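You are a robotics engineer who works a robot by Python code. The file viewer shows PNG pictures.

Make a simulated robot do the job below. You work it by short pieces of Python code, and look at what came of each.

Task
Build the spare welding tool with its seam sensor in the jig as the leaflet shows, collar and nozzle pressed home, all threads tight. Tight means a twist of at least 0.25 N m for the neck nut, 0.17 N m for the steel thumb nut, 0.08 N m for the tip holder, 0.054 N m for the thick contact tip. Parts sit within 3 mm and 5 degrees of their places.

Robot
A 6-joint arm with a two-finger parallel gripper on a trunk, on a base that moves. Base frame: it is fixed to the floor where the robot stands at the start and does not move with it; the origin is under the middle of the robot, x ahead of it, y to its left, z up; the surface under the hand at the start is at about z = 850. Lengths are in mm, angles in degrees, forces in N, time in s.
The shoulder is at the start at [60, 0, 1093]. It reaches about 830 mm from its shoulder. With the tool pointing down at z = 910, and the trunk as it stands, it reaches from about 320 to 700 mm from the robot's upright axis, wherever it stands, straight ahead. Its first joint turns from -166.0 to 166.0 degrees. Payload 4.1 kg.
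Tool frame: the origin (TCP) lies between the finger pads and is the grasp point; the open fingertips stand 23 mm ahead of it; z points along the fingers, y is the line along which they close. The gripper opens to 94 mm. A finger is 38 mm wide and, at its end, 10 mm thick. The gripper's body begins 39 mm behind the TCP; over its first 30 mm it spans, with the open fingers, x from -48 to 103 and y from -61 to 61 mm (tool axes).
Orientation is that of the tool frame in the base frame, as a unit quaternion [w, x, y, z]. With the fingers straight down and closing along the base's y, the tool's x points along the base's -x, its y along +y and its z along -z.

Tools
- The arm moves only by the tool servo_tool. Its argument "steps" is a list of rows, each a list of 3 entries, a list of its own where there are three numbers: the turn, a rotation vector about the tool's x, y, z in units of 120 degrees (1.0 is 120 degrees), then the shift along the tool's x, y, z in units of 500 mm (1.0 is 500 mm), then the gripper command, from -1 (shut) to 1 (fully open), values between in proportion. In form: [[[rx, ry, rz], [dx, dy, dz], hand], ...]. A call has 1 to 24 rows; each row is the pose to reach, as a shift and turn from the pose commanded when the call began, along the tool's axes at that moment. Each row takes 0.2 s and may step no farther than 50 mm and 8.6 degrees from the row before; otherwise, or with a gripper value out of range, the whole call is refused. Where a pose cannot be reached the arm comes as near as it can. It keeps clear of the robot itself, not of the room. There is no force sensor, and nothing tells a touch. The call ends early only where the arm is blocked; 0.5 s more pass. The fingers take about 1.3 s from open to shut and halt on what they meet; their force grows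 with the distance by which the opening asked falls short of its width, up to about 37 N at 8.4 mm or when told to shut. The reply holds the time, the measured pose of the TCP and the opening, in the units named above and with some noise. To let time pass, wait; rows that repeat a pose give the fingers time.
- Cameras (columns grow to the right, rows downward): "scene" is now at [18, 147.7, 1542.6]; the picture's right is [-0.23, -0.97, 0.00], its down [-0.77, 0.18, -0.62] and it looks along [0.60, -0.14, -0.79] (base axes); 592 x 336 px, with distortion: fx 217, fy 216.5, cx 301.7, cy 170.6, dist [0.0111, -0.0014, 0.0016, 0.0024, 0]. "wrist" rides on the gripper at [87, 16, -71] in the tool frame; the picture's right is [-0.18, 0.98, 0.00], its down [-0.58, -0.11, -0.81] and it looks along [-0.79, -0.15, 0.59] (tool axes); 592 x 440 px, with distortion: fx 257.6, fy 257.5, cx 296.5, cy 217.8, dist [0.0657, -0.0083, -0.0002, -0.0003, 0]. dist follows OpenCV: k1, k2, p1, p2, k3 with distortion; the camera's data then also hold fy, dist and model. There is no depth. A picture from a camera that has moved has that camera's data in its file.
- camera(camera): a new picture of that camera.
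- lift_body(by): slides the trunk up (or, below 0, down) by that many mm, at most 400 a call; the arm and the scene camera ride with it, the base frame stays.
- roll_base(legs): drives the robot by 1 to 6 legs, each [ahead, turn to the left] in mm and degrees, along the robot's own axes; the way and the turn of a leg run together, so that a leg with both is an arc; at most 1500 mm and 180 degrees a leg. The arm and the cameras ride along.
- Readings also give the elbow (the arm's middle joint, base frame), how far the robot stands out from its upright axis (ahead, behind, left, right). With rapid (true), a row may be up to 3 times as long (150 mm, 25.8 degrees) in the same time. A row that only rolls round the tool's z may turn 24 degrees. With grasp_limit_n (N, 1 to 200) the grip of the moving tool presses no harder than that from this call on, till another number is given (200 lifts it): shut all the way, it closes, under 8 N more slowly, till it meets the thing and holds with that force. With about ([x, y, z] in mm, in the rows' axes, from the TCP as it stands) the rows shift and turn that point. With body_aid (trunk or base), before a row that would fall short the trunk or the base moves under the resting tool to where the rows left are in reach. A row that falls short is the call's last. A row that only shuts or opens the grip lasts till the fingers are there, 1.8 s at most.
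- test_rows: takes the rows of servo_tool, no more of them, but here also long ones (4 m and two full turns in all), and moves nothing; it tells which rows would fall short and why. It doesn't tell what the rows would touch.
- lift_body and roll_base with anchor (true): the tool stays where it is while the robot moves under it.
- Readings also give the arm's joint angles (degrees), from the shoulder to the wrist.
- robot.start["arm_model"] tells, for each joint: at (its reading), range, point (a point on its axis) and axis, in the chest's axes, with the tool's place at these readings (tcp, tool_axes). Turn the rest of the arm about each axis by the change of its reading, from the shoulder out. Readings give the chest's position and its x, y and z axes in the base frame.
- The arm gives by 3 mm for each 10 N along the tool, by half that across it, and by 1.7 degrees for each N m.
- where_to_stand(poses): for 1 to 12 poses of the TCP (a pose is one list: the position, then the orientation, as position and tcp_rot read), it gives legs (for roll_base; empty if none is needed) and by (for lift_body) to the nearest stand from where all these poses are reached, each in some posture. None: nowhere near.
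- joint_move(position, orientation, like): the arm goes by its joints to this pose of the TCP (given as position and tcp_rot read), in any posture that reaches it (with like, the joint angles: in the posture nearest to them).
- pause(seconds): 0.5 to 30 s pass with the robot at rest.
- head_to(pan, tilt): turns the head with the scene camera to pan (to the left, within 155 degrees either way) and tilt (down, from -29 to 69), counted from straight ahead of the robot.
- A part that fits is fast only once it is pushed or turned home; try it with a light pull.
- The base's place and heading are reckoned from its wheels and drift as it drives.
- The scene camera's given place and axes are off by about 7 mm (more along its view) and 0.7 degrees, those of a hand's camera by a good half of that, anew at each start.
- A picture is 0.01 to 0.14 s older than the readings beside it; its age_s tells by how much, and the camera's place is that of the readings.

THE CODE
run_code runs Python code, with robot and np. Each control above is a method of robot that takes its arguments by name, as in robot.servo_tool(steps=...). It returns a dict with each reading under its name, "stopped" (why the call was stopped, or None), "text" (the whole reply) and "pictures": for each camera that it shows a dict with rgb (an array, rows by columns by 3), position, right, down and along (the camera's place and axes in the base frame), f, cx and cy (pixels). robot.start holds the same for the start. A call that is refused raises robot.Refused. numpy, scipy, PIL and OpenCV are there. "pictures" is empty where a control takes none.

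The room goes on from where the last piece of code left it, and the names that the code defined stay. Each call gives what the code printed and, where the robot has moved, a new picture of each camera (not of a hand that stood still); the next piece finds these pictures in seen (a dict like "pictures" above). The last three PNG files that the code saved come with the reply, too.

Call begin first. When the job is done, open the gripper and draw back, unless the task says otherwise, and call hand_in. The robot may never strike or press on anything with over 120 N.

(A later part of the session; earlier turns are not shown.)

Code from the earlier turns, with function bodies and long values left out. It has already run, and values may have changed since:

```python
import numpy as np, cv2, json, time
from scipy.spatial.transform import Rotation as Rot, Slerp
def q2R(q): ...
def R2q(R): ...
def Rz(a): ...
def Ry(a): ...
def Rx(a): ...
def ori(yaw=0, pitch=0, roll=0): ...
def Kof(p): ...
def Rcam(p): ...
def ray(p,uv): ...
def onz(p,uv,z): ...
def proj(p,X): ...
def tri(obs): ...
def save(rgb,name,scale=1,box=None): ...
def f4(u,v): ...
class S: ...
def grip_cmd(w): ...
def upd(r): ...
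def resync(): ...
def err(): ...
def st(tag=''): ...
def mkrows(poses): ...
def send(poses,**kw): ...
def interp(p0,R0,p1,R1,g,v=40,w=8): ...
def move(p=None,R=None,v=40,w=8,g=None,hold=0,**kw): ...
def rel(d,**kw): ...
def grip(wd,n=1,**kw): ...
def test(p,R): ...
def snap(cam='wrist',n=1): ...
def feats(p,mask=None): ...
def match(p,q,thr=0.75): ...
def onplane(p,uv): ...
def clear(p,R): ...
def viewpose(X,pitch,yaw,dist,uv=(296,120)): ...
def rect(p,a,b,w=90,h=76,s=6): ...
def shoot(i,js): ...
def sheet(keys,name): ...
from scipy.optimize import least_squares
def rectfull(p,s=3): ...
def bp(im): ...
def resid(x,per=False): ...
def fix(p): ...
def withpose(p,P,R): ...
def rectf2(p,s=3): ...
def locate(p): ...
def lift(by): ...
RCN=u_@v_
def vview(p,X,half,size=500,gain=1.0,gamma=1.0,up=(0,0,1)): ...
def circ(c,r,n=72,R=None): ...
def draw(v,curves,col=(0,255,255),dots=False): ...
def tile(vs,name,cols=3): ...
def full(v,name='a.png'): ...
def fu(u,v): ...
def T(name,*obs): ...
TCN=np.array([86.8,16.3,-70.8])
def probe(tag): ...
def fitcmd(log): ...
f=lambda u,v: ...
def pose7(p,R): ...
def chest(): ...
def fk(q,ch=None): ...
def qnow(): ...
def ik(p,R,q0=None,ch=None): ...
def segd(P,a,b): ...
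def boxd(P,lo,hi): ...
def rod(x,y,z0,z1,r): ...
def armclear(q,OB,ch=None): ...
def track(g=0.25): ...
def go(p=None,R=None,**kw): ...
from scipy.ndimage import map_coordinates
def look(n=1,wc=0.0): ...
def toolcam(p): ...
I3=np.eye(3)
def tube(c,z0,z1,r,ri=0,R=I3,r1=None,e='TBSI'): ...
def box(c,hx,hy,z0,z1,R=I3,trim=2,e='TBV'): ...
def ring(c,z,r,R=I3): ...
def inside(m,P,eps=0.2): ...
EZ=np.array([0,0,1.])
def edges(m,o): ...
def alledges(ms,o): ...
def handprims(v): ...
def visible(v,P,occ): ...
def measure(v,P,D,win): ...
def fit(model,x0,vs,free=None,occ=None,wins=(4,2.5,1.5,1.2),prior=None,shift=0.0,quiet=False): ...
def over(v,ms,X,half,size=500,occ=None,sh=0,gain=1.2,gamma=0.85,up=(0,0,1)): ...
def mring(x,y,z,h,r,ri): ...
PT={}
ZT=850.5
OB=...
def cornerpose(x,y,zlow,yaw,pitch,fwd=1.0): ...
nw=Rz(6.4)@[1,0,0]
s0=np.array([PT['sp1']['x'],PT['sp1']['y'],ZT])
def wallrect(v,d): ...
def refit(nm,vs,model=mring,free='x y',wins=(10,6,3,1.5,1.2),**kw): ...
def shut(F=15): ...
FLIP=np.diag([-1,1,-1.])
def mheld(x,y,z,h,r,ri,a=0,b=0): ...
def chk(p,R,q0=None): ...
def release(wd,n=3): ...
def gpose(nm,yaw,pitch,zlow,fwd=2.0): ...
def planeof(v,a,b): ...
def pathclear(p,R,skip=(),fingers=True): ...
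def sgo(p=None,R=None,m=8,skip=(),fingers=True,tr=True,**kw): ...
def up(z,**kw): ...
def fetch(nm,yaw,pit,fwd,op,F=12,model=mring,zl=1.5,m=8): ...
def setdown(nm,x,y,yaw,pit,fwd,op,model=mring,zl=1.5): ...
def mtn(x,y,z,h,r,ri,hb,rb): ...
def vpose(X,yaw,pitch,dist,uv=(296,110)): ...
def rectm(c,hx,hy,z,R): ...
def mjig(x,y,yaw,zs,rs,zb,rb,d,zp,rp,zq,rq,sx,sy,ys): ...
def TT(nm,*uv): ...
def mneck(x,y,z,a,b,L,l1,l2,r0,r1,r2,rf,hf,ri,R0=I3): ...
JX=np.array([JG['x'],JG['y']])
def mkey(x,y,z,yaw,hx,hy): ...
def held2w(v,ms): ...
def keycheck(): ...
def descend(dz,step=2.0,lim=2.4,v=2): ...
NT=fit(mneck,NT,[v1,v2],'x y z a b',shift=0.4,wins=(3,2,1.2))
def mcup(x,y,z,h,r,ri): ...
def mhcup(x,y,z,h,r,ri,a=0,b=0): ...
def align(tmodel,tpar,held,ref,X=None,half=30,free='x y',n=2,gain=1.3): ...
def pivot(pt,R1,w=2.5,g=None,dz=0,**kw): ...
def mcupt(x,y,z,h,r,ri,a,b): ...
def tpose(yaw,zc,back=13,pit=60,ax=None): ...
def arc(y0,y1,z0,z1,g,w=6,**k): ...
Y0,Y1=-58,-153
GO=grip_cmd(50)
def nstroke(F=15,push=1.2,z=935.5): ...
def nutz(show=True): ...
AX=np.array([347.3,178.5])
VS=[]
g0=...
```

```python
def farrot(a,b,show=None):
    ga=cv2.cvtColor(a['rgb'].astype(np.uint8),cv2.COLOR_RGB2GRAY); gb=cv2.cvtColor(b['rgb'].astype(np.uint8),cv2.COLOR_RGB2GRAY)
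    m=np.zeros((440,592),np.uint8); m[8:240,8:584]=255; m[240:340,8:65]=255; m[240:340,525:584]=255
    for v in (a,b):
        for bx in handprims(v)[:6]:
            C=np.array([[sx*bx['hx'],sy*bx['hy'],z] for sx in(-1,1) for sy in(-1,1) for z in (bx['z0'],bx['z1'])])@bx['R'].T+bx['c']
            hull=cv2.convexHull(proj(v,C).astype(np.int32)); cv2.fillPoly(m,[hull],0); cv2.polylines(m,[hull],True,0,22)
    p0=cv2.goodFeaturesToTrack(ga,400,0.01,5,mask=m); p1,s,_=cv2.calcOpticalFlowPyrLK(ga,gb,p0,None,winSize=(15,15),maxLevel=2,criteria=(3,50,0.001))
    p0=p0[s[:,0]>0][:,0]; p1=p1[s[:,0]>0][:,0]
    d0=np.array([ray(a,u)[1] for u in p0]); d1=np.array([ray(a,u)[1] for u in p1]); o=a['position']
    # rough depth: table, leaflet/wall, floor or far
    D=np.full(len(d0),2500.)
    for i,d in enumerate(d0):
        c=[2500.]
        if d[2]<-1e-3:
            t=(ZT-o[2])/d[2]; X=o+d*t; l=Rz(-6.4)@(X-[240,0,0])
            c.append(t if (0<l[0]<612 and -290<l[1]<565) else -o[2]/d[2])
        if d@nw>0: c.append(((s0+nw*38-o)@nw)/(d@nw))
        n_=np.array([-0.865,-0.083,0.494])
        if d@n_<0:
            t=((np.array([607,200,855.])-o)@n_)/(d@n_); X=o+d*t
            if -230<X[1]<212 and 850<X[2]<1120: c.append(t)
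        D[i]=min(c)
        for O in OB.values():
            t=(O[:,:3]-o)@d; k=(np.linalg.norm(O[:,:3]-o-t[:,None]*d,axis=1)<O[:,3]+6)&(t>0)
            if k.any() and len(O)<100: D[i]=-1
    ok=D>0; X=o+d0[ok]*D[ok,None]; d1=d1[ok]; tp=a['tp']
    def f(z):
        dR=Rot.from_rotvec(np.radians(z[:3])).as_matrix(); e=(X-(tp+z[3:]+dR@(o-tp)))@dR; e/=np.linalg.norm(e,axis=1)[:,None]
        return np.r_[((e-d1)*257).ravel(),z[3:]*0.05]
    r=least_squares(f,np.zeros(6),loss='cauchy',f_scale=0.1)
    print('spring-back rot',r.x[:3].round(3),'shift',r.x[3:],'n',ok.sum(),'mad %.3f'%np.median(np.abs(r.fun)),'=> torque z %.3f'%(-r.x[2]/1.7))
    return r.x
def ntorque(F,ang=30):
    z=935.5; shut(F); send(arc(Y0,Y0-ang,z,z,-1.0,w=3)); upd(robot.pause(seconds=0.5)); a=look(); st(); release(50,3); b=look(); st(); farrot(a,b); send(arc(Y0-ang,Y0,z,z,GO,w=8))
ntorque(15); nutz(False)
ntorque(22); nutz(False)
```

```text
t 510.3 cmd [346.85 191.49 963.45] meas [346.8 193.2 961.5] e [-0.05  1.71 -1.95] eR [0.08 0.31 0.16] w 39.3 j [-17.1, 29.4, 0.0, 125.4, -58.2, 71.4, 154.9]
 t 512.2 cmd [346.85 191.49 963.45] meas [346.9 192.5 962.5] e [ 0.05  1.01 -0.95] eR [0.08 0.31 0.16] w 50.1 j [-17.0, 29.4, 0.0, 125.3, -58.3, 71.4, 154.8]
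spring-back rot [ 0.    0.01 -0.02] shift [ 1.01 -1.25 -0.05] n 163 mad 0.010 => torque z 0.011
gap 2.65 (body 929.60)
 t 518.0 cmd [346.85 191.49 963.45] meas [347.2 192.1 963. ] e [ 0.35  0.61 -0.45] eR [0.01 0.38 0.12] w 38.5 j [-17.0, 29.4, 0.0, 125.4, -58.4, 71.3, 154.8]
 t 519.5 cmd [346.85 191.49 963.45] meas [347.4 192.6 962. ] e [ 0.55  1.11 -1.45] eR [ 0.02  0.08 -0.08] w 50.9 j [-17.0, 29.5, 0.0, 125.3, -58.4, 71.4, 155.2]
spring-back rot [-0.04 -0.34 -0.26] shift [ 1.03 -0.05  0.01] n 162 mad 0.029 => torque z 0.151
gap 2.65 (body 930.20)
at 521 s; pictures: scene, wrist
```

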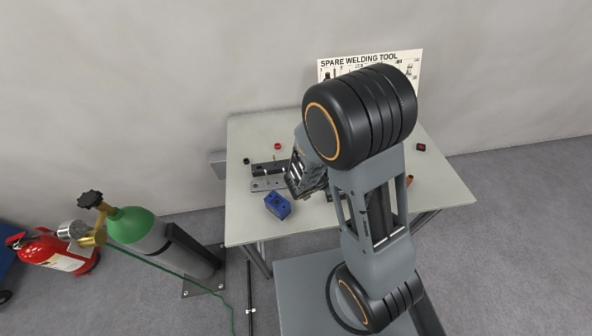

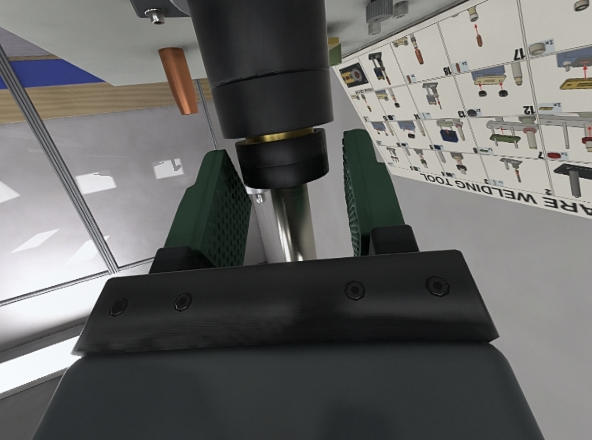

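```python
u=Rz(Y0)@[1,0,0]
sgo(S.p-u*45+[0,0,25],skip=('neck','sock'),v=10); sgo(S.p+[0,0,150]-u*10); sgo([NT['x'],NT['y'],1160],ori(-20,0)); grip(36)
sgo([NT['x'],NT['y'],1115],skip=('neck',)); VS=[]
v=look(1,1); t=fit(mneck,NT,[v],'x y z',wins=(3,2,1.2),prior=dict(z=(NT['z'],0.3)))
go([t['x'],t['y'],NT['z']-31],v=10); shut(10); z0=S.p[2]
def camz():
    p=snap(); Rg=Rcam(p)@RCN.T; return 0.5*((p['position']-Rg@TCN)[2]+S.mp[2])
print('start',camz()-S.p[2])
for k in range(7):
    rel([0,0,2],v=2); print('cmd up',S.p[2]-z0,'lag %.1f'%(S.p[2]-camz()),'w',S.w)
upd(robot.pause(seconds=2)); print('after pause lag %.1f'%(S.p[2]-camz()))
release(36); print('open lag %.1f'%(S.p[2]-camz()))
rel([0,0,48],v=12); v=look(1,1); t=fit(mneck,NT,[v],'x y z',wins=(3,2,1.2),prior=dict(x=(NT['x'],0.3),y=(NT['y'],.3)))
```

```text
{'x': 347.31, 'y': 178.28, 'z': 1085.52} n [237] mad 0.19
start 0.02352466719480617
cmd up 2.0 lag 2.0 w 18.0
cmd up 4.0 lag 1.8 w 18.0
cmd up 6.0 lag 1.6 w 18.0
cmd up 8.0 lag 1.8 w 18.0
cmd up 10.0 lag 2.5 w 17.7
cmd up 12.0 lag 1.9 w 18.0
cmd up 14.0 lag 2.5 w 18.0
after pause lag 2.5
open lag 0.2
{'x': 346.87, 'y': 178.45, 'z': 1086.01} n [232] mad 0.17
at 540 s; pictures: scene, wrist
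```

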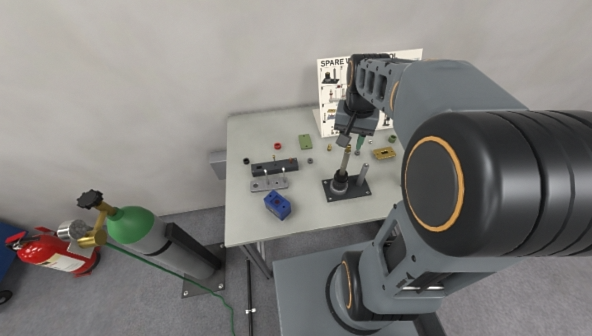

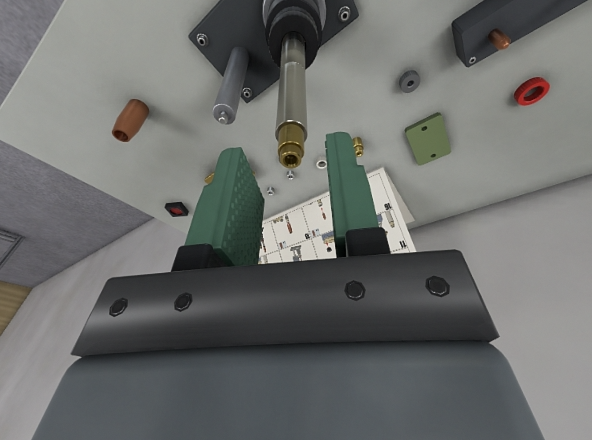

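```python
go([t['x'],t['y'],NT['z']-31],v=10); shut(200); z0=S.p[2]
print('start',camz()-S.p[2])
for k in range(6):
    rel([0,0,2.5],v=2.5); print('cmd up',S.p[2]-z0,'lag %.1f'%(S.p[2]-camz()),'w',S.w)
lag=S.p[2]-camz(); rel([0,0,-lag],v=2); release(36); print('open lag %.1f'%(S.p[2]-camz()))
move([S.p[0],S.p[1],1117],v=12); v=look(1,1); t=fit(mneck,NT,[v],'x y z',wins=(3,2,1.2),prior=dict(x=(NT['x'],0.3),y=(NT['y'],.3)))
```

```text
start 0.3161963191018913
cmd up 2.5 lag 2.1 w 17.7
cmd up 5.0 lag 4.6 w 17.7
cmd up 7.5 lag 7.0 w 17.7
cmd up 10.0 lag 6.3 w 17.7
cmd up 12.5 lag 5.8 w 17.7
cmd up 15.0 lag 5.5 w 17.7
open lag -0.0
{'x': 346.98, 'y': 178.75, 'z': 1086.06} n [229] mad 0.19
at 550 s; pictures: scene, wrist
```

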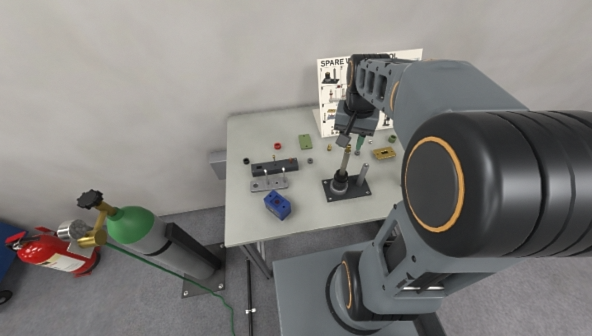

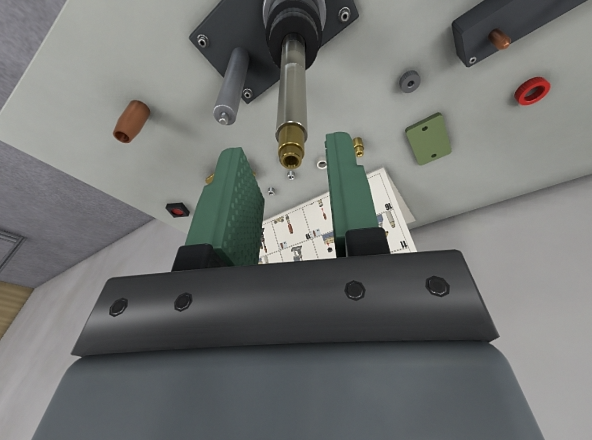

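```python
up(1150,skip=('neck',)); grip(50)
p,R=tpose(Y0,935.5); u=Rz(Y0)@[1,0,0]
sgo(p-u*40+[0,0,170],R); sgo(p-u*40+[0,0,25]); sgo(p,R,skip=('neck','sock'),v=8); VS=[]; nutz()
for i in range(3):
    shut(200); send(arc(Y0,Y0-60,935.5,935.5,-1.0,w=3)); upd(robot.pause(seconds=0.5)); a=look(); st(); release(50,3); b=look(); farrot(a,b); send(arc(Y0-60,Y0,935.5,935.5,GO,w=8)); nutz()
tile(VS,'a.png',4)
```

```text
gap 2.70 (body 929.75)
 t 562.6 cmd [353.4  189.98 963.45] meas [353.2 192.  963.6] e [-0.2   2.02  0.15] eR [ 0.25 -0.06  0.51] w 37.8 j [-10.4, 36.9, 0.0, 109.6, -38.4, 84.8, 156.5]
spring-back rot [-0.79  0.01 -0.84] shift [  8.43 -28.38  -6.13] n 142 mad 0.400 => torque z 0.492
gap 2.65 (body 929.65)
 t 572.7 cmd [353.4  189.98 963.45] meas [356.2 196.1 965.9] e [2.8  6.12 2.45] eR [ 0.09 -0.41  0.36] w 37.0 j [-10.7, 36.9, 0.0, 109.0, -38.2, 85.5, 156.7]
spring-back rot [-0.73  0.44 -0.59] shift [  0.42 -33.82 -27.5 ] n 165 mad 0.662 => torque z 0.347
gap 2.60 (body 929.95)
 t 583.2 cmd [353.4  189.98 963.45] meas [355.  194.3 967.4] e [1.6  4.32 3.95] eR [ 0.12 -0.57  0.25] w 37.6 j [-10.6, 36.8, 0.0, 109.0, -38.2, 85.5, 156.7]
spring-back rot [0.07 0.13 0.13] shift [-4.35 -0.03 -0.98] n 157 mad 0.284 => torque z -0.076
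gap 2.60 (body 930.70)
at 587 s; pictures: scene, wrist, a.png
```

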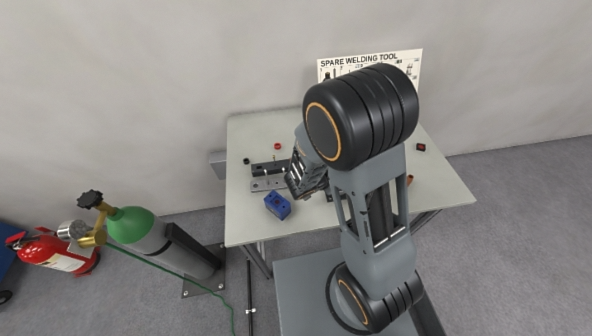

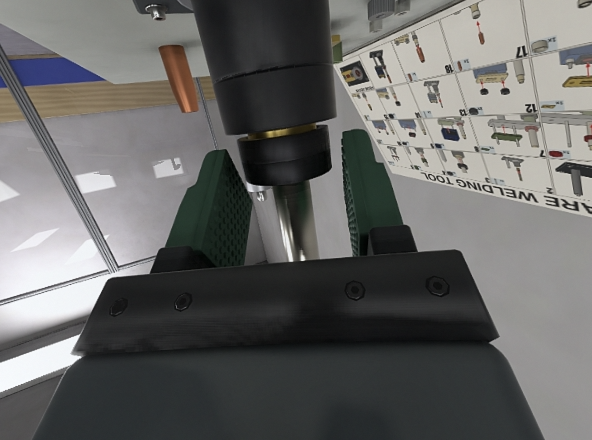

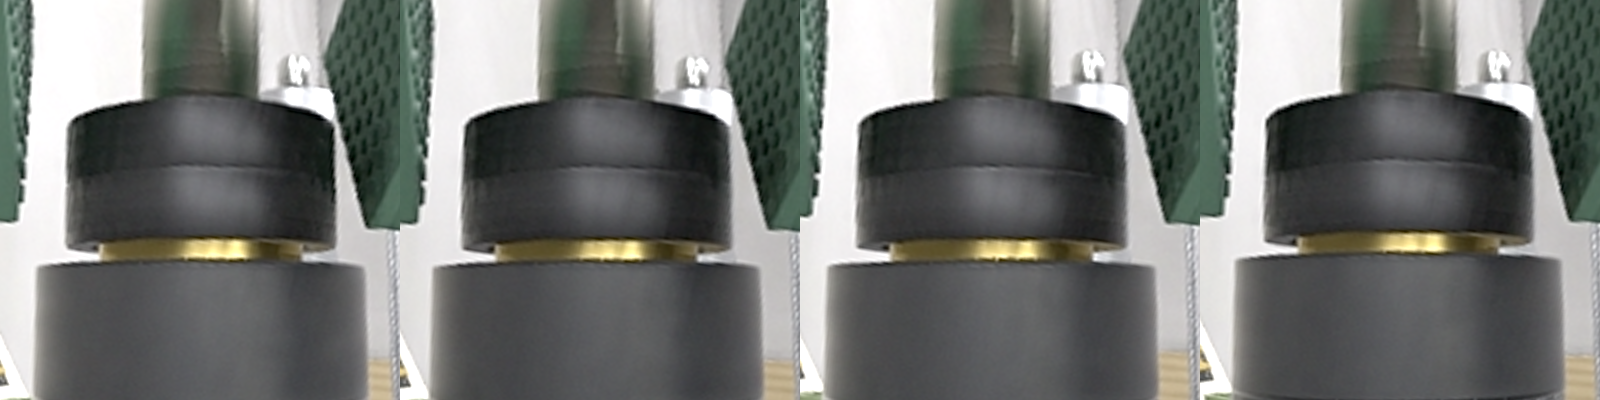

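```python
def leave_tilt(back=40):
    u=S.R[:,2].copy(); u[2]=0; u/=np.linalg.norm(u)
    sgo(S.p-u*back+[0,0,25],skip=('neck','sock','br','st1','st2'),v=10); sgo([S.p[0]-u[0]*10,S.p[1]-u[1]*10,1150])
leave_tilt(); sgo([400,120,1160],ori(-20,0)); sgo([520,-80,1060],ori(-20,0)); sgo([550,-90,960]); D1=look(1,1)
sgo([540,-85,930],ori(-55,20)); D2=look(1,1)
VV=[vview(v,[565,-95,865],35,500,1.3,.8) for v in (D1,D2)]; tile(VV,'a.png')
```

```text
at 596 s; pictures: scene, wrist, a.png
```

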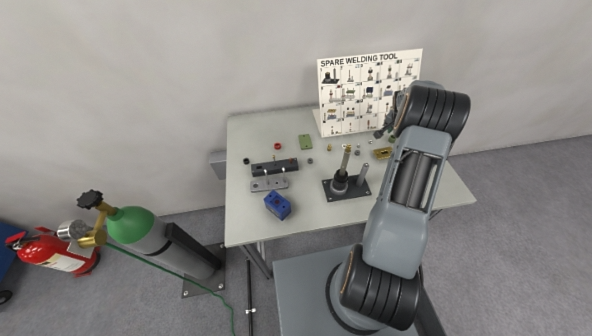

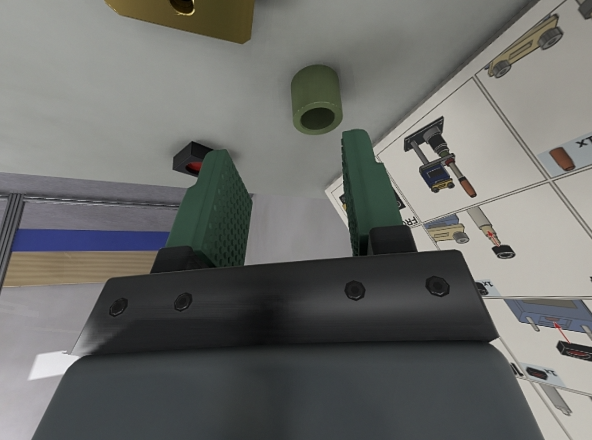

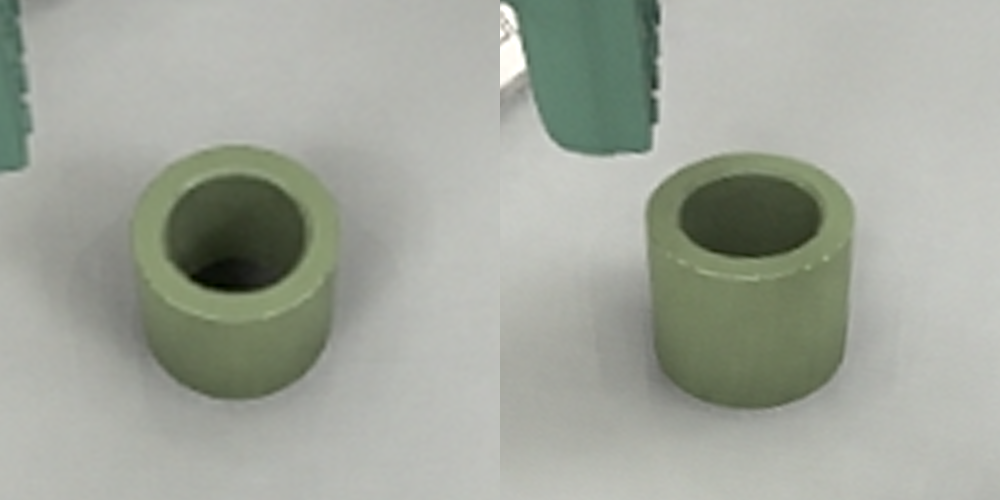

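```python
X,e=tri([(VV[0],(236,232)),(VV[1],(250,214))]); print(X,e)
PT['sl']=fit(mcup,dict(x=X[0],y=X[1],z=ZT,h=X[2]-ZT,r=14,ri=9.5),[D1,D2],'x y h r ri',shift=0.4); x=PT['sl']
VS=[]
sgo([550,-90,960],ori(-10,0)); zl=x['h']-10
fetch('sl',-10,0,0,44,F=20,model=mcup,zl=zl)
v=look(2); tv=toolcam(v); x=PT['sl']
HP=fit(mhcup,dict(x=0,y=0,z=23+zl,h=x['h'],r=x['r'],ri=x['ri']),[tv],'x y')
VS.append(over(tv,mhcup(**HP),[0,0,22],30,400,up=(0,0,-1)))
tile(VS,'b.png'); VS=[]
sgo([500,-60,1050]); sgo([450,0,1165]); sgo([NT['x'],NT['y'],1165],ori(-80,0))
sgo([NT['x'],NT['y'],NT['z']+HP['z']+14],skip=('neck',),v=10)
d,_=align(mneck,NT,mhcup(**HP),[HP['x'],HP['y'],HP['z']],half=35)
tile(VS,'a.png')
```

```text
[563.2  -92.05 873.97] [1.4809702957445194, 1.486507131023672]
{'x': 563.7, 'y': -92.43, 'h': 22.89, 'r': 13.99, 'ri': 9.5} n [125, 124] mad 0.14 sh [[0.2, 0.2, 0.0], [-0.2, -0.2, 0.1]]
{'x': 563.99, 'y': -92.05} n [124] mad 0.19
{'x': 563.4, 'y': -92.23} n [122] mad 0.2
width 26.4
width 26.4
{'x': 0.85, 'y': 0.32} n [87] mad 0.2
{'x': 346.91, 'y': 178.12} n [132] mad 0.31
to go [  0.11  -1.14 -13.64]
at 610 s; pictures: scene, wrist, b.png, a.png
```

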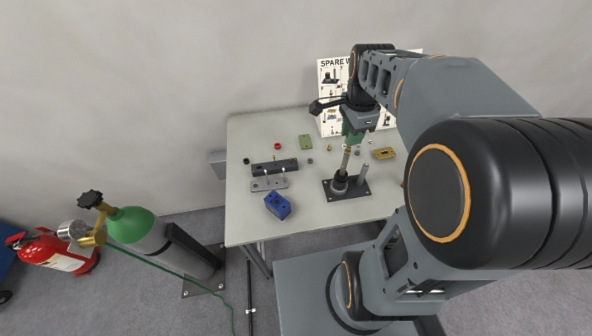

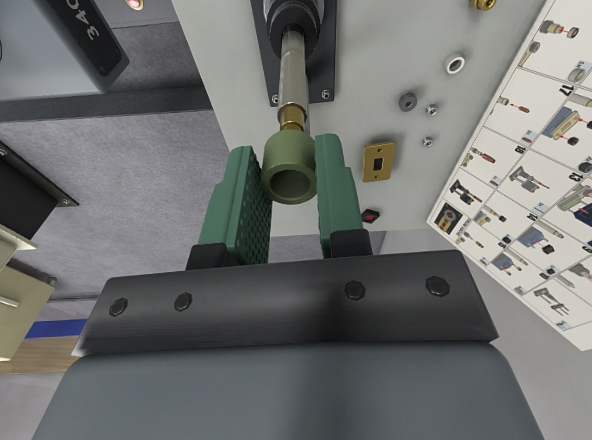

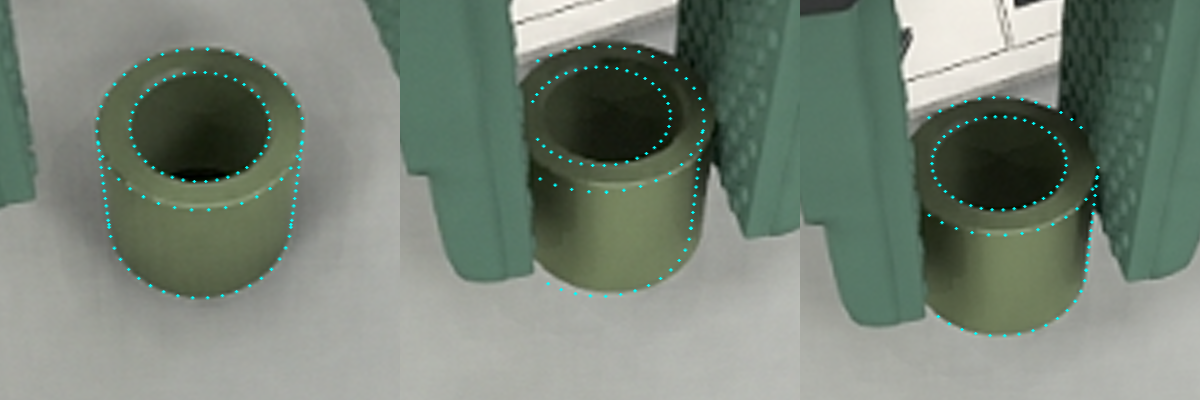

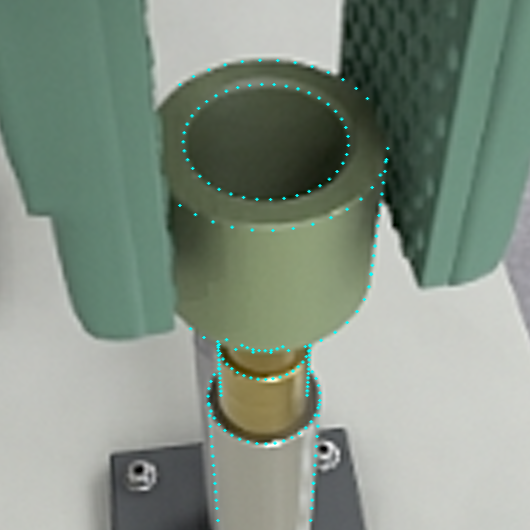

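```python
VS=[]
rel([0,-0.7,-12],v=4); descend(18.5,6.5,v=3)
d,_=align(mneck,NT,mhcup(**HP),[HP['x'],HP['y'],HP['z']],half=30)
if np.abs(d[:2]).max()>0.5: rel([d[0],d[1],0])
ok=descend(28,2.8); 
d,_=align(mneck,NT,mhcup(**HP),[HP['x'],HP['y'],HP['z']-15],half=35)
tile(VS,'a.png')
```

```text
1116.7:(-0.5 -0.3 -1.0) 1110.2:(-0.2 -0.5 -0.8) 1104.7:(1.5 0.0 0.8)
{'x': 347.42, 'y': 178.71} n [116] mad 0.28
to go [-0.51 -0.14 15.75]
1101.9:(-0.2 0.4 -0.3) 1099.1:(-0.2 0.4 0.8) 1096.3:(-0.0 -0.6 -0.1) 1093.5:(0.8 0.8 0.0) 1090.7:(0.4 -0.3 -0.2) 1087.9:(0.4 -0.4 0.0) 1085.1:(-0.1 -0.1 -0.2) 1082.3:(-0.1 0.4 -0.5) 1079.5:(1.2 0.7 0.2) 1076.7:(0.4 0.6 0.5)
{'x': 347.84, 'y': 178.89} n [207] mad 0.25
to go [ 0.31 -0.54 29.23]
at 621 s; pictures: scene, wrist, a.png
```

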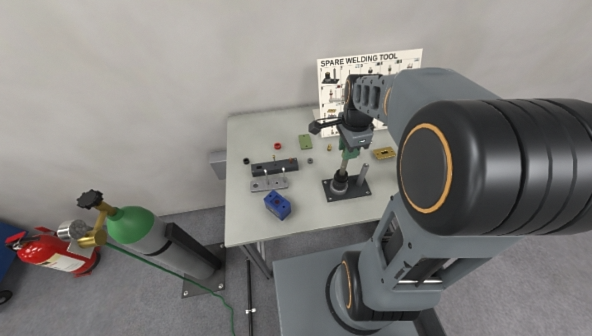

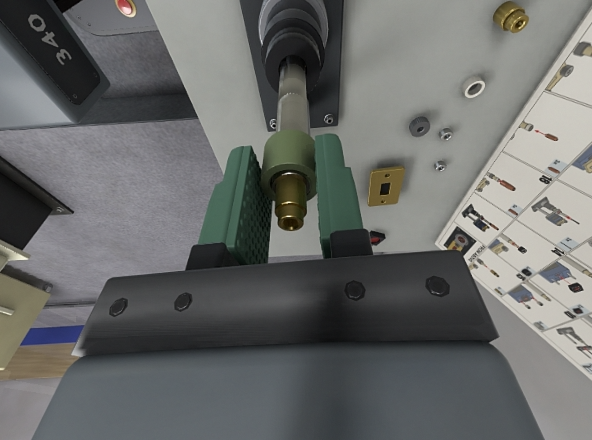

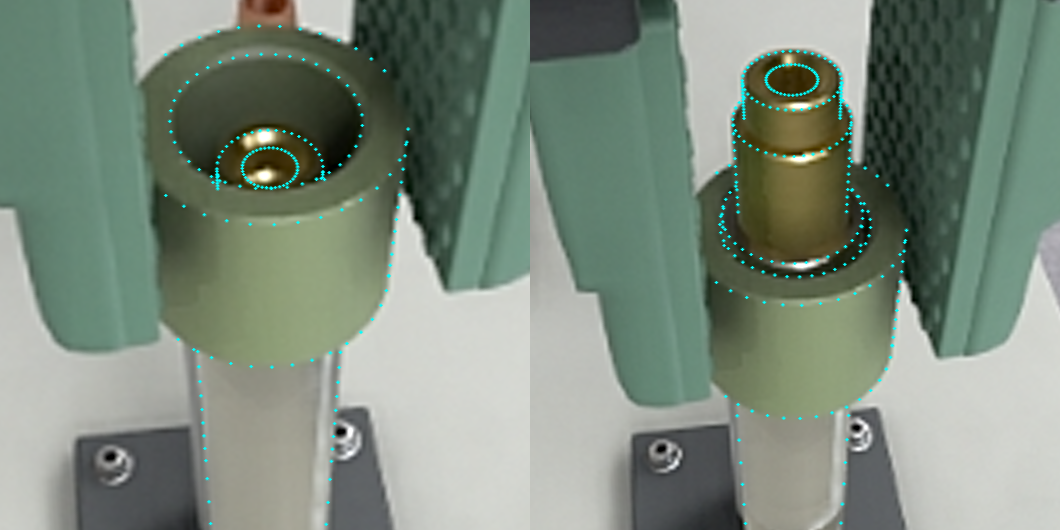

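```python
descend(6,3); GP=[0.8,0,18.0]
send([(S.p,S.R,-1.0)]*4,grasp_limit_n=4); pivot(GP,ori(-80,62)); pivot(GP,ori(-80,60)); send([(S.p,S.R,-1.0)]*2,grasp_limit_n=10); st()
v=look(); c=S.p+S.R@GP; VS=[vview(v,c,40,500,1.4,.8)]
zc=(S.p+S.R@[19,0,23])[2]; print(zc)
ok=descend(zc-953.5,10,v=4); v=look(); VS.append(vview(v,[*JX,960],40,500,1.4,.8))
if ok:
    release(42); v=look(); VS.append(vview(v,[*JX,960],40,500,1.4,.8))
tile(VS,'a.png')
```

```text
1073.7:(0.5 -0.1 1.4) 1070.7:(0.2 -0.4 -0.6)
 t 630.3 cmd [ 343.69  193.49 1062.35] meas [ 343.4  194.9 1062.4] e [-0.29  1.41  0.05] eR [ 0.07 -0.03 -0.33] w 26.6 j [-18.5, 11.0, 0.0, 129.0, -59.4, 76.1, 140.3]
1034.392112564582
1052.3:(0.6 1.4 -0.4) 1042.3:(0.4 -0.1 0.5) 1032.3:(0.9 -0.2 -0.5) 1022.3:(0.5 -0.1 0.2) 1012.3:(0.4 0.2 1.4) 1002.3:(1.2 0.5 -1.3) 992.3:(0.1 0.0 -1.6) 982.3:(0.5 -0.4 -0.2) 981.5:(0.4 -0.5 0.6)
at 640 s; pictures: scene, wrist, a.png
```

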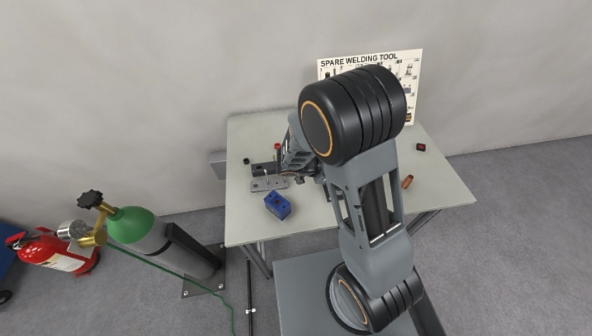

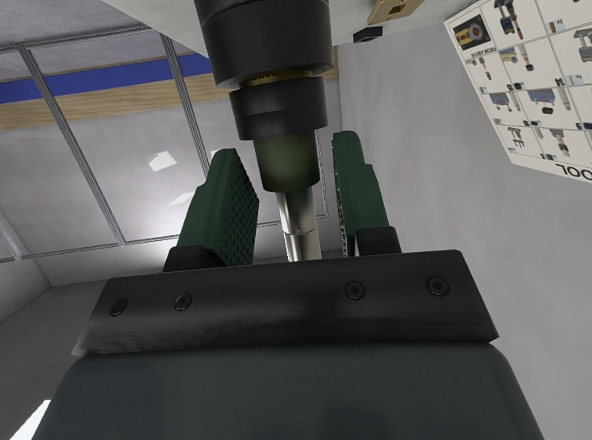

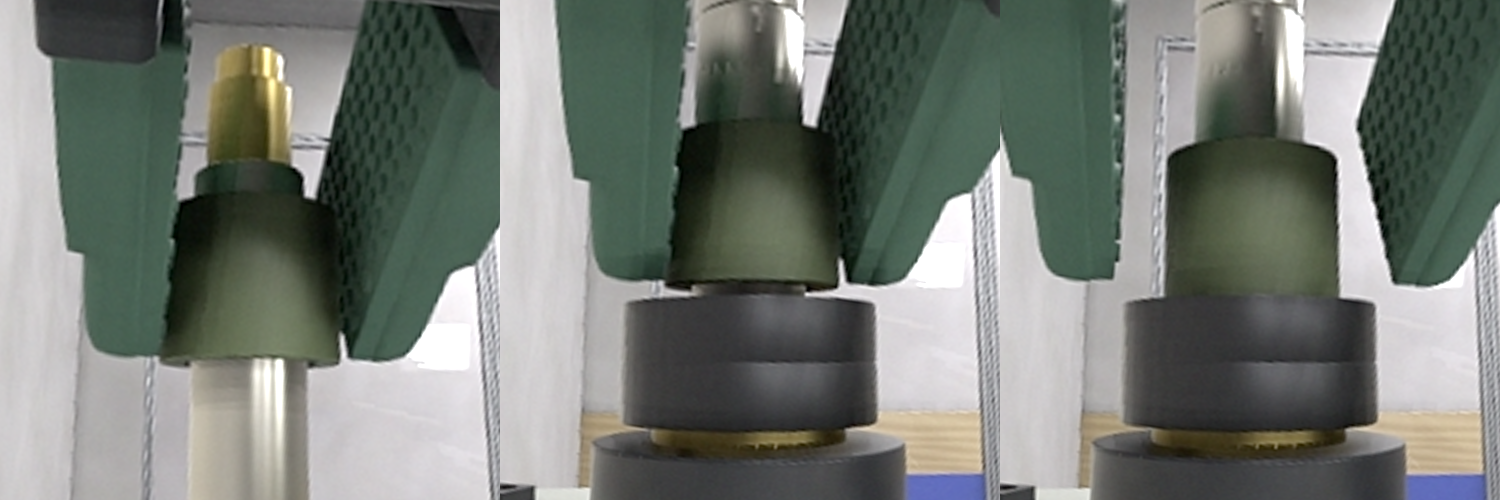

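```python
leave_tilt(); grip(90); sgo([370,330,1120],ori(0,0))
BV=[]
for X,yaw,pit,dist,uv in (([383,425,890],5,0,235,(296,100)),([383,425,890],-70,10,230,(296,110)),([383,425,890],50,15,230,(296,110))):
    p,R=vpose(X,yaw,pit,dist,uv); sgo([p[0],p[1],1060],R); sgo(p,R); BV.append(look(2,1))
VV=[vview(v,[383,425,890],90,800,1.2,0.9) for v in BV]; tile(VV,'a.png',2)
```

```text
at 656 s; pictures: scene, wrist, a.png
```

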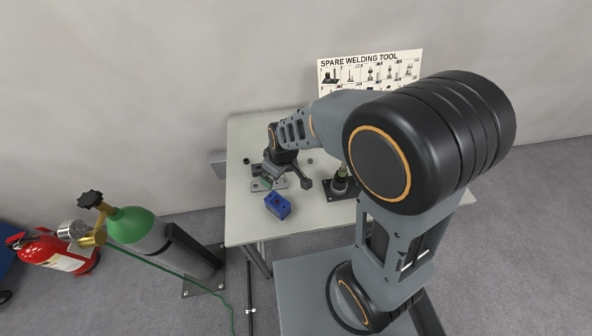

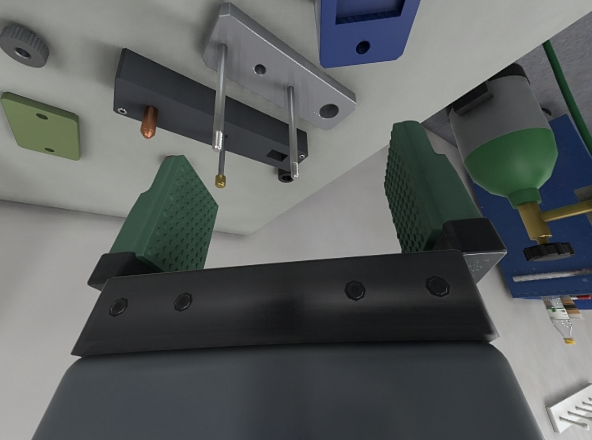

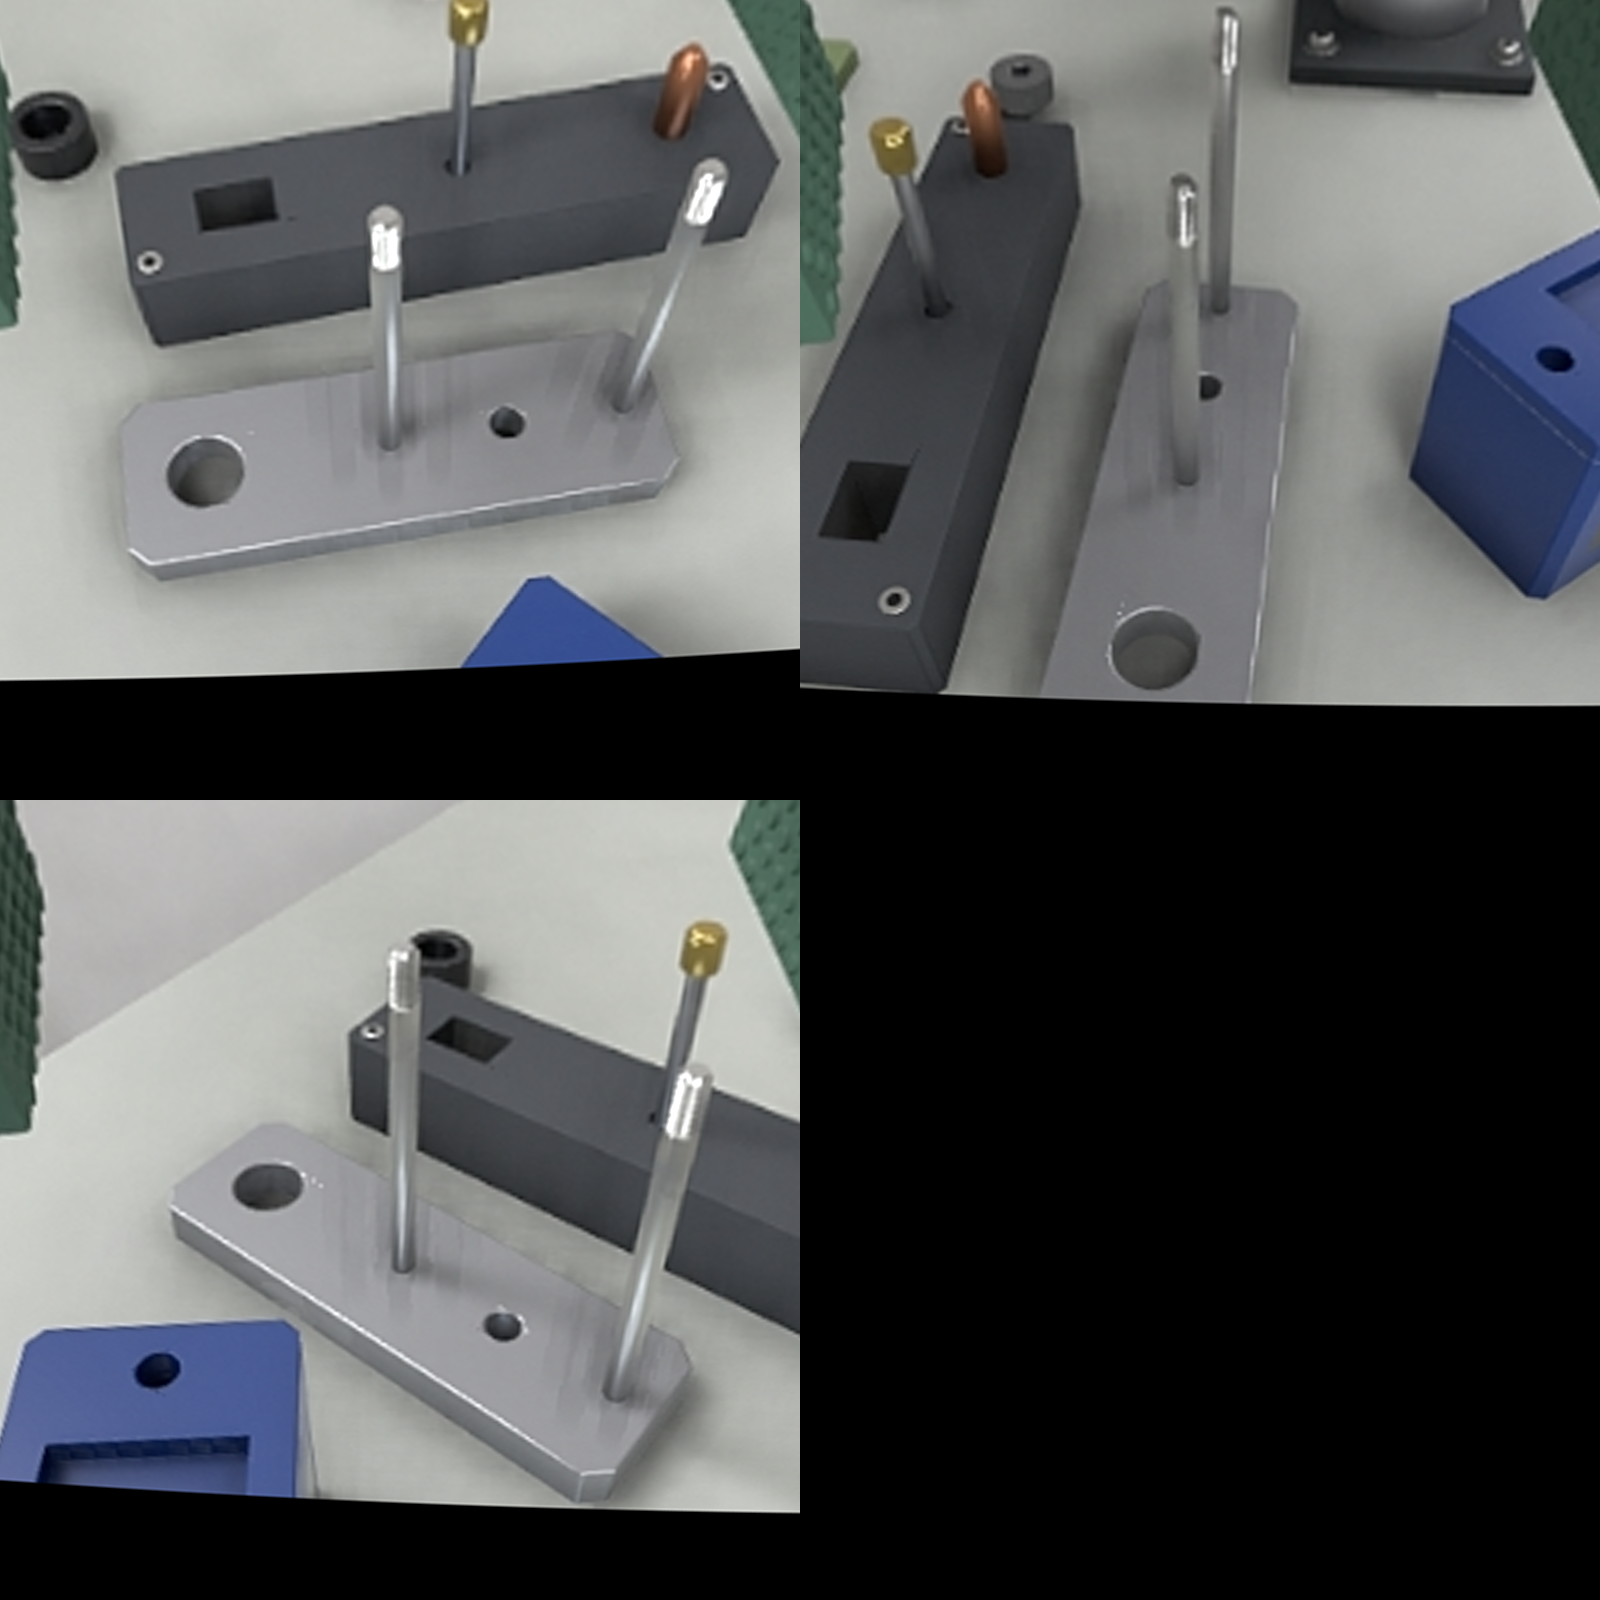

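```python
h0=TT('neckhole',(205,471),(1155,648),(268,1186)); h1=TT('pinhole',(507,422),None,(502,1326)); s1_=TT('stud1 top',(385,214),(1183,181),(402,948)); s2_=TT('stud2 top',(710,167),(1227,13),(695,1071))
print(np.linalg.norm((h1-h0)[:2]),np.linalg.norm((s1_-h0)[:2]),np.linalg.norm((s2_-h0)[:2]))
def mbr(x,y,z,yaw,t,d,d1,d2,rh,rp,rs,hs,hw,e0,e1,a=0,b=0,R0=I3):
    R=Rx(a)@Ry(b)@R0@Rz(yaw); c=np.array([x,y,z]); at=lambda s:c+R@[0,-s,0]    # origin: neck hole, underside
    return [box(at((e1-e0)/2),hw,(e0+e1)/2,0,t,R,trim=6,e='TB'),ring(c,t,rh,R),ring(at(d),t,rp,R),tube(at(d1),t,hs-1,rs,0,R,e='S'),tube(at(d2),t,hs-1,rs,0,R,e='S'),ring(at(d1),hs,rs-0.7,R),ring(at(d2),hs,rs-0.7,R)]
BR=fit(mbr,dict(x=h0[0],y=h0[1],z=ZT,yaw=np.degrees(np.arctan2(h1[0]-h0[0],h0[1]-h1[1])),t=10,d=76,d1=46,d2=106,rh=9.5,rp=4.4,rs=3,hs=s1_[2]-ZT,hw=22,e0=20,e1=116),BV,'x y yaw t d d1 d2 rh rp rs hs hw e0 e1',shift=0.4,wins=(4,3,2,1.2,1.2),prior=dict(hs=(s1_[2]-ZT,0.7)))
tile([over(v,mbr(**BR),[383,425,890],75,800,sh=S.sh[k]) for k,v in enumerate(BV)],'a.png',2)
```

```text
neckhole [383.84 472.95 863.06] [0.6 2.6 1.6]
pinhole [387.47 397.19 863.51] [0.2 0.3]
stud1 top [385.94 427.09 951.83] [2.5 2.3 0.7]
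stud2 top [388.77 367.74 951.72] [3.6 3.1 2.2]
75.84566505493328 45.91158989786835 105.33055502229
{'x': 383.97, 'y': 473.08, 'yaw': 2.8, 't': 12.11, 'd': 75.84, 'd1': 46.0, 'd2': 105.75, 'rh': 9.35, 'rp': 4.31, 'rs': 2.83, 'hs': 101.15, 'hw': 21.79, 'e0': 19.78, 'e1': 115.42} n [259, 232, 273] mad 0.16 sh [[0.0, -0.1, 0.1], [-0.5, 0.0, -0.0], [0.4, 0.1, 0.1]]
at 656 s; pictures: a.png
```

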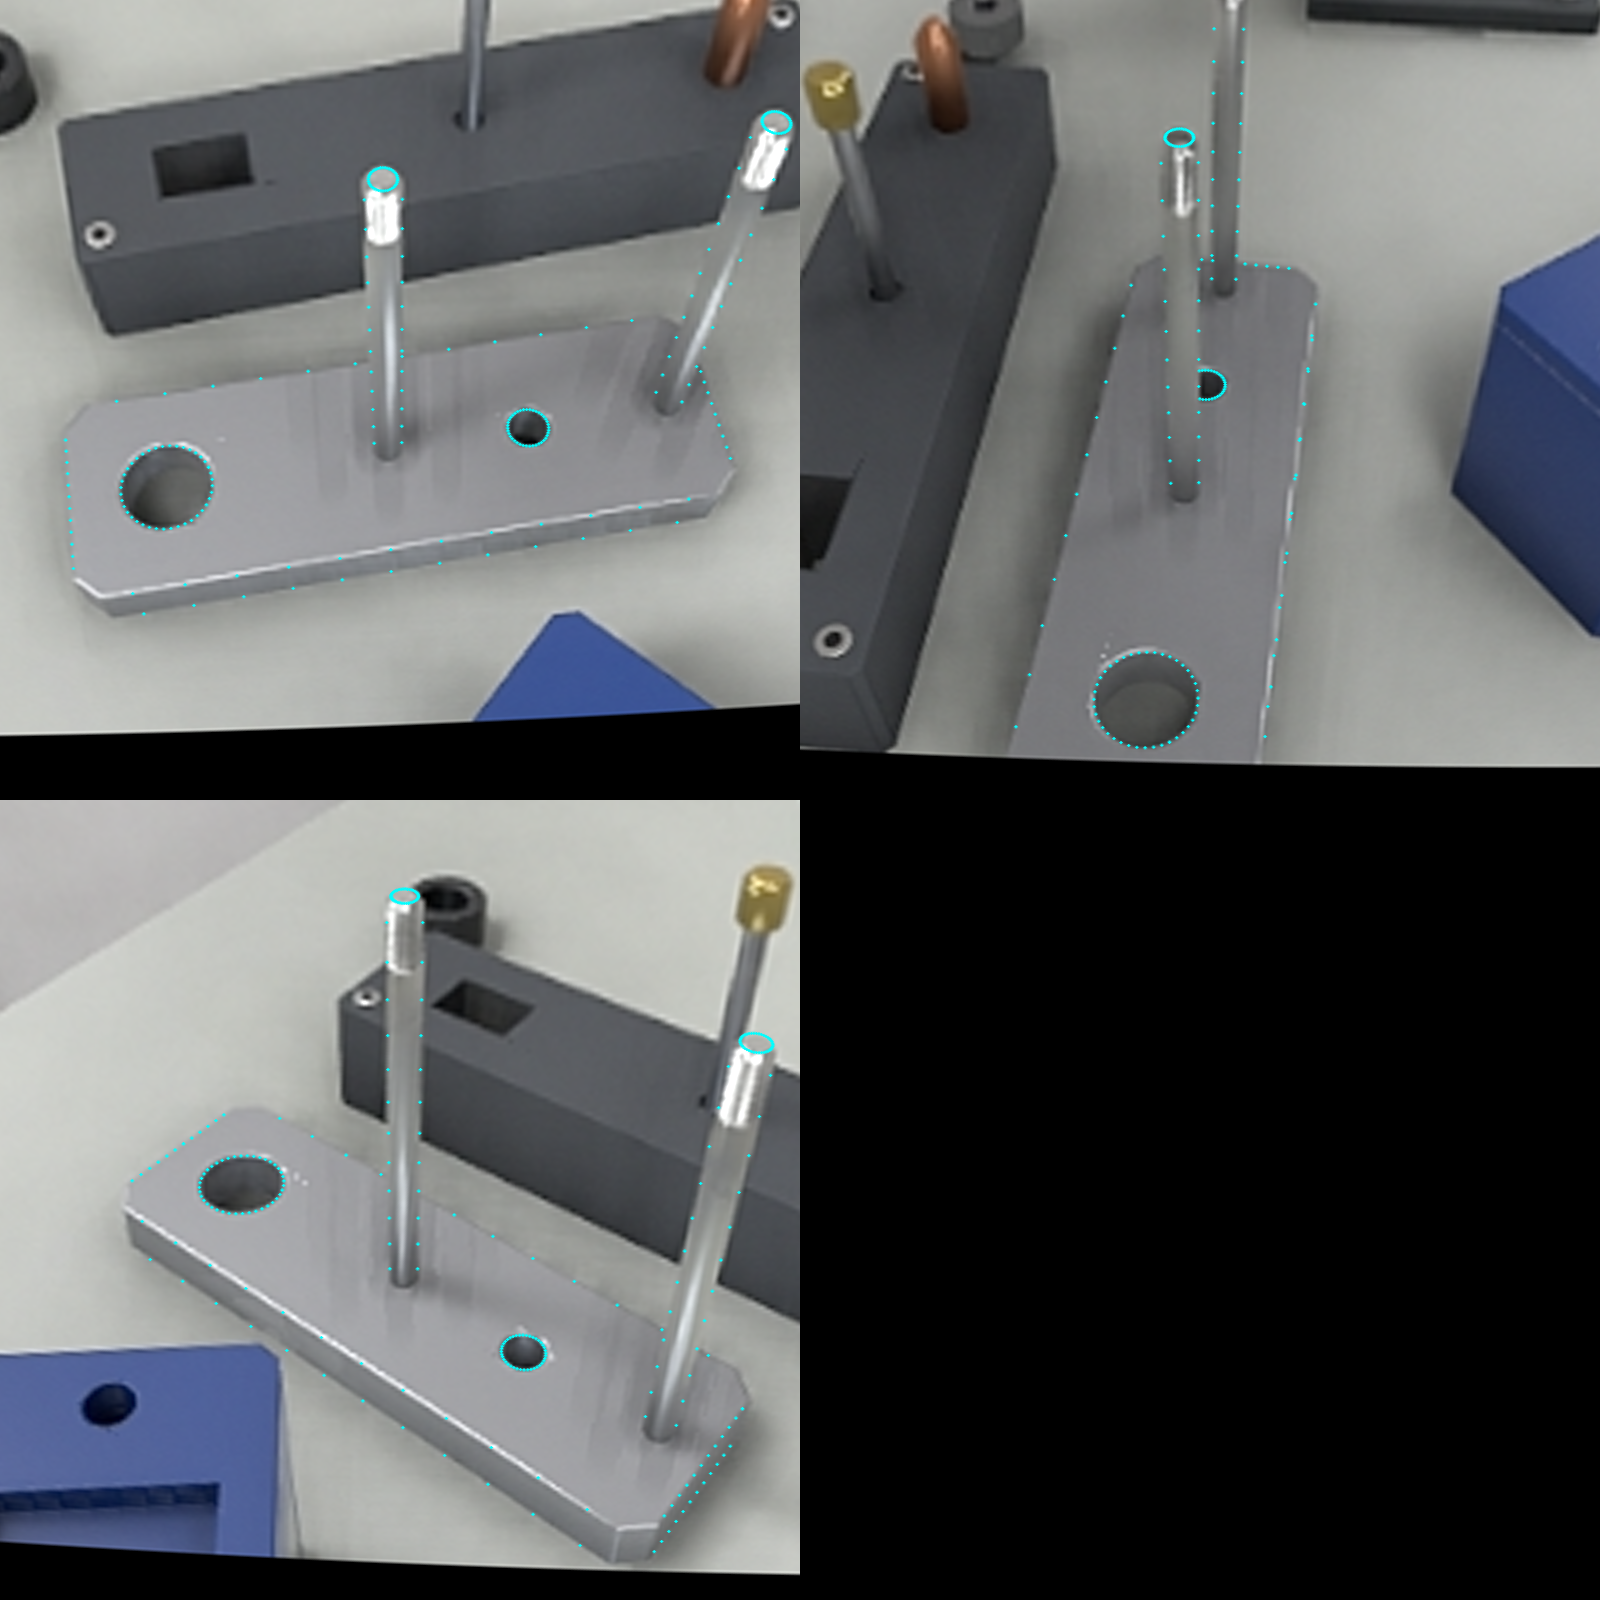

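```python
BR.update(z=852.4,t=10.2,hs=99.3,d=76,d1=46,d2=106)
Rb=Rz(BR['yaw']); cb=np.array([BR['x'],BR['y'],0])+Rb@[0,-76,0]
grip(82); up(1040); sgo([cb[0],cb[1],1040],ori(BR['yaw'],0)); sgo([cb[0],cb[1],985],skip=('stud','stud1'),v=15)
v=look(1,1); b1=fit(mbr,BR,[v],'x y yaw',wins=(3,2,1.2)); cb=np.array([b1['x'],b1['y'],0])+Rz(b1['yaw'])@[0,-76,0]
sgo([cb[0],cb[1],932],ori(b1['yaw'],0),skip=('stud','stud1'),v=10,m=4); v=look(1,1); b1=fit(mbr,BR,[v],'x y yaw',wins=(3,2,1.2))
print('centre in tool',v['tR'].T@(np.array([b1['x'],b1['y'],BR['z']])+Rz(b1['yaw'])@[0,-76,0]-v['tp']))
print(shut(30)); rel([0,0,10],v=3); rel([0,0,40],v=8); v=look(2); tv=toolcam(v); st()
HB=fit(mbr,dict(BR,x=0,y=76,z=932-BR['z'],yaw=0,R0=FLIP,a=0,b=0),[tv],'x y yaw a b',wins=(4,3,2,1.2))
tile([over(tv,mbr(**HB),[0,25,55],80,900,up=(0,0,-1))],'a.png')
```

```text
{'x': 383.88, 'y': 472.6, 'yaw': 2.67} n [250] mad 0.3
{'x': 383.78, 'y': 472.7, 'yaw': 2.83} n [234] mad 0.37
centre in tool [-0.36 -0.17 79.69]
65.6
 t 666.8 cmd [387.33 396.94 982.12] meas [387.9 397.  983.1] e [0.57 0.06 0.98] eR [ 0.2  -0.02  0.06] w 65.6 j [-20.9, 22.4, 0.0, 110.4, 0.2, 47.1, 24.3]
{'x': -0.11, 'y': 75.72, 'yaw': 0.22, 'a': 0.12, 'b': -0.45} n [230] mad 0.33
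at 667 s; pictures: scene, wrist, a.png
```

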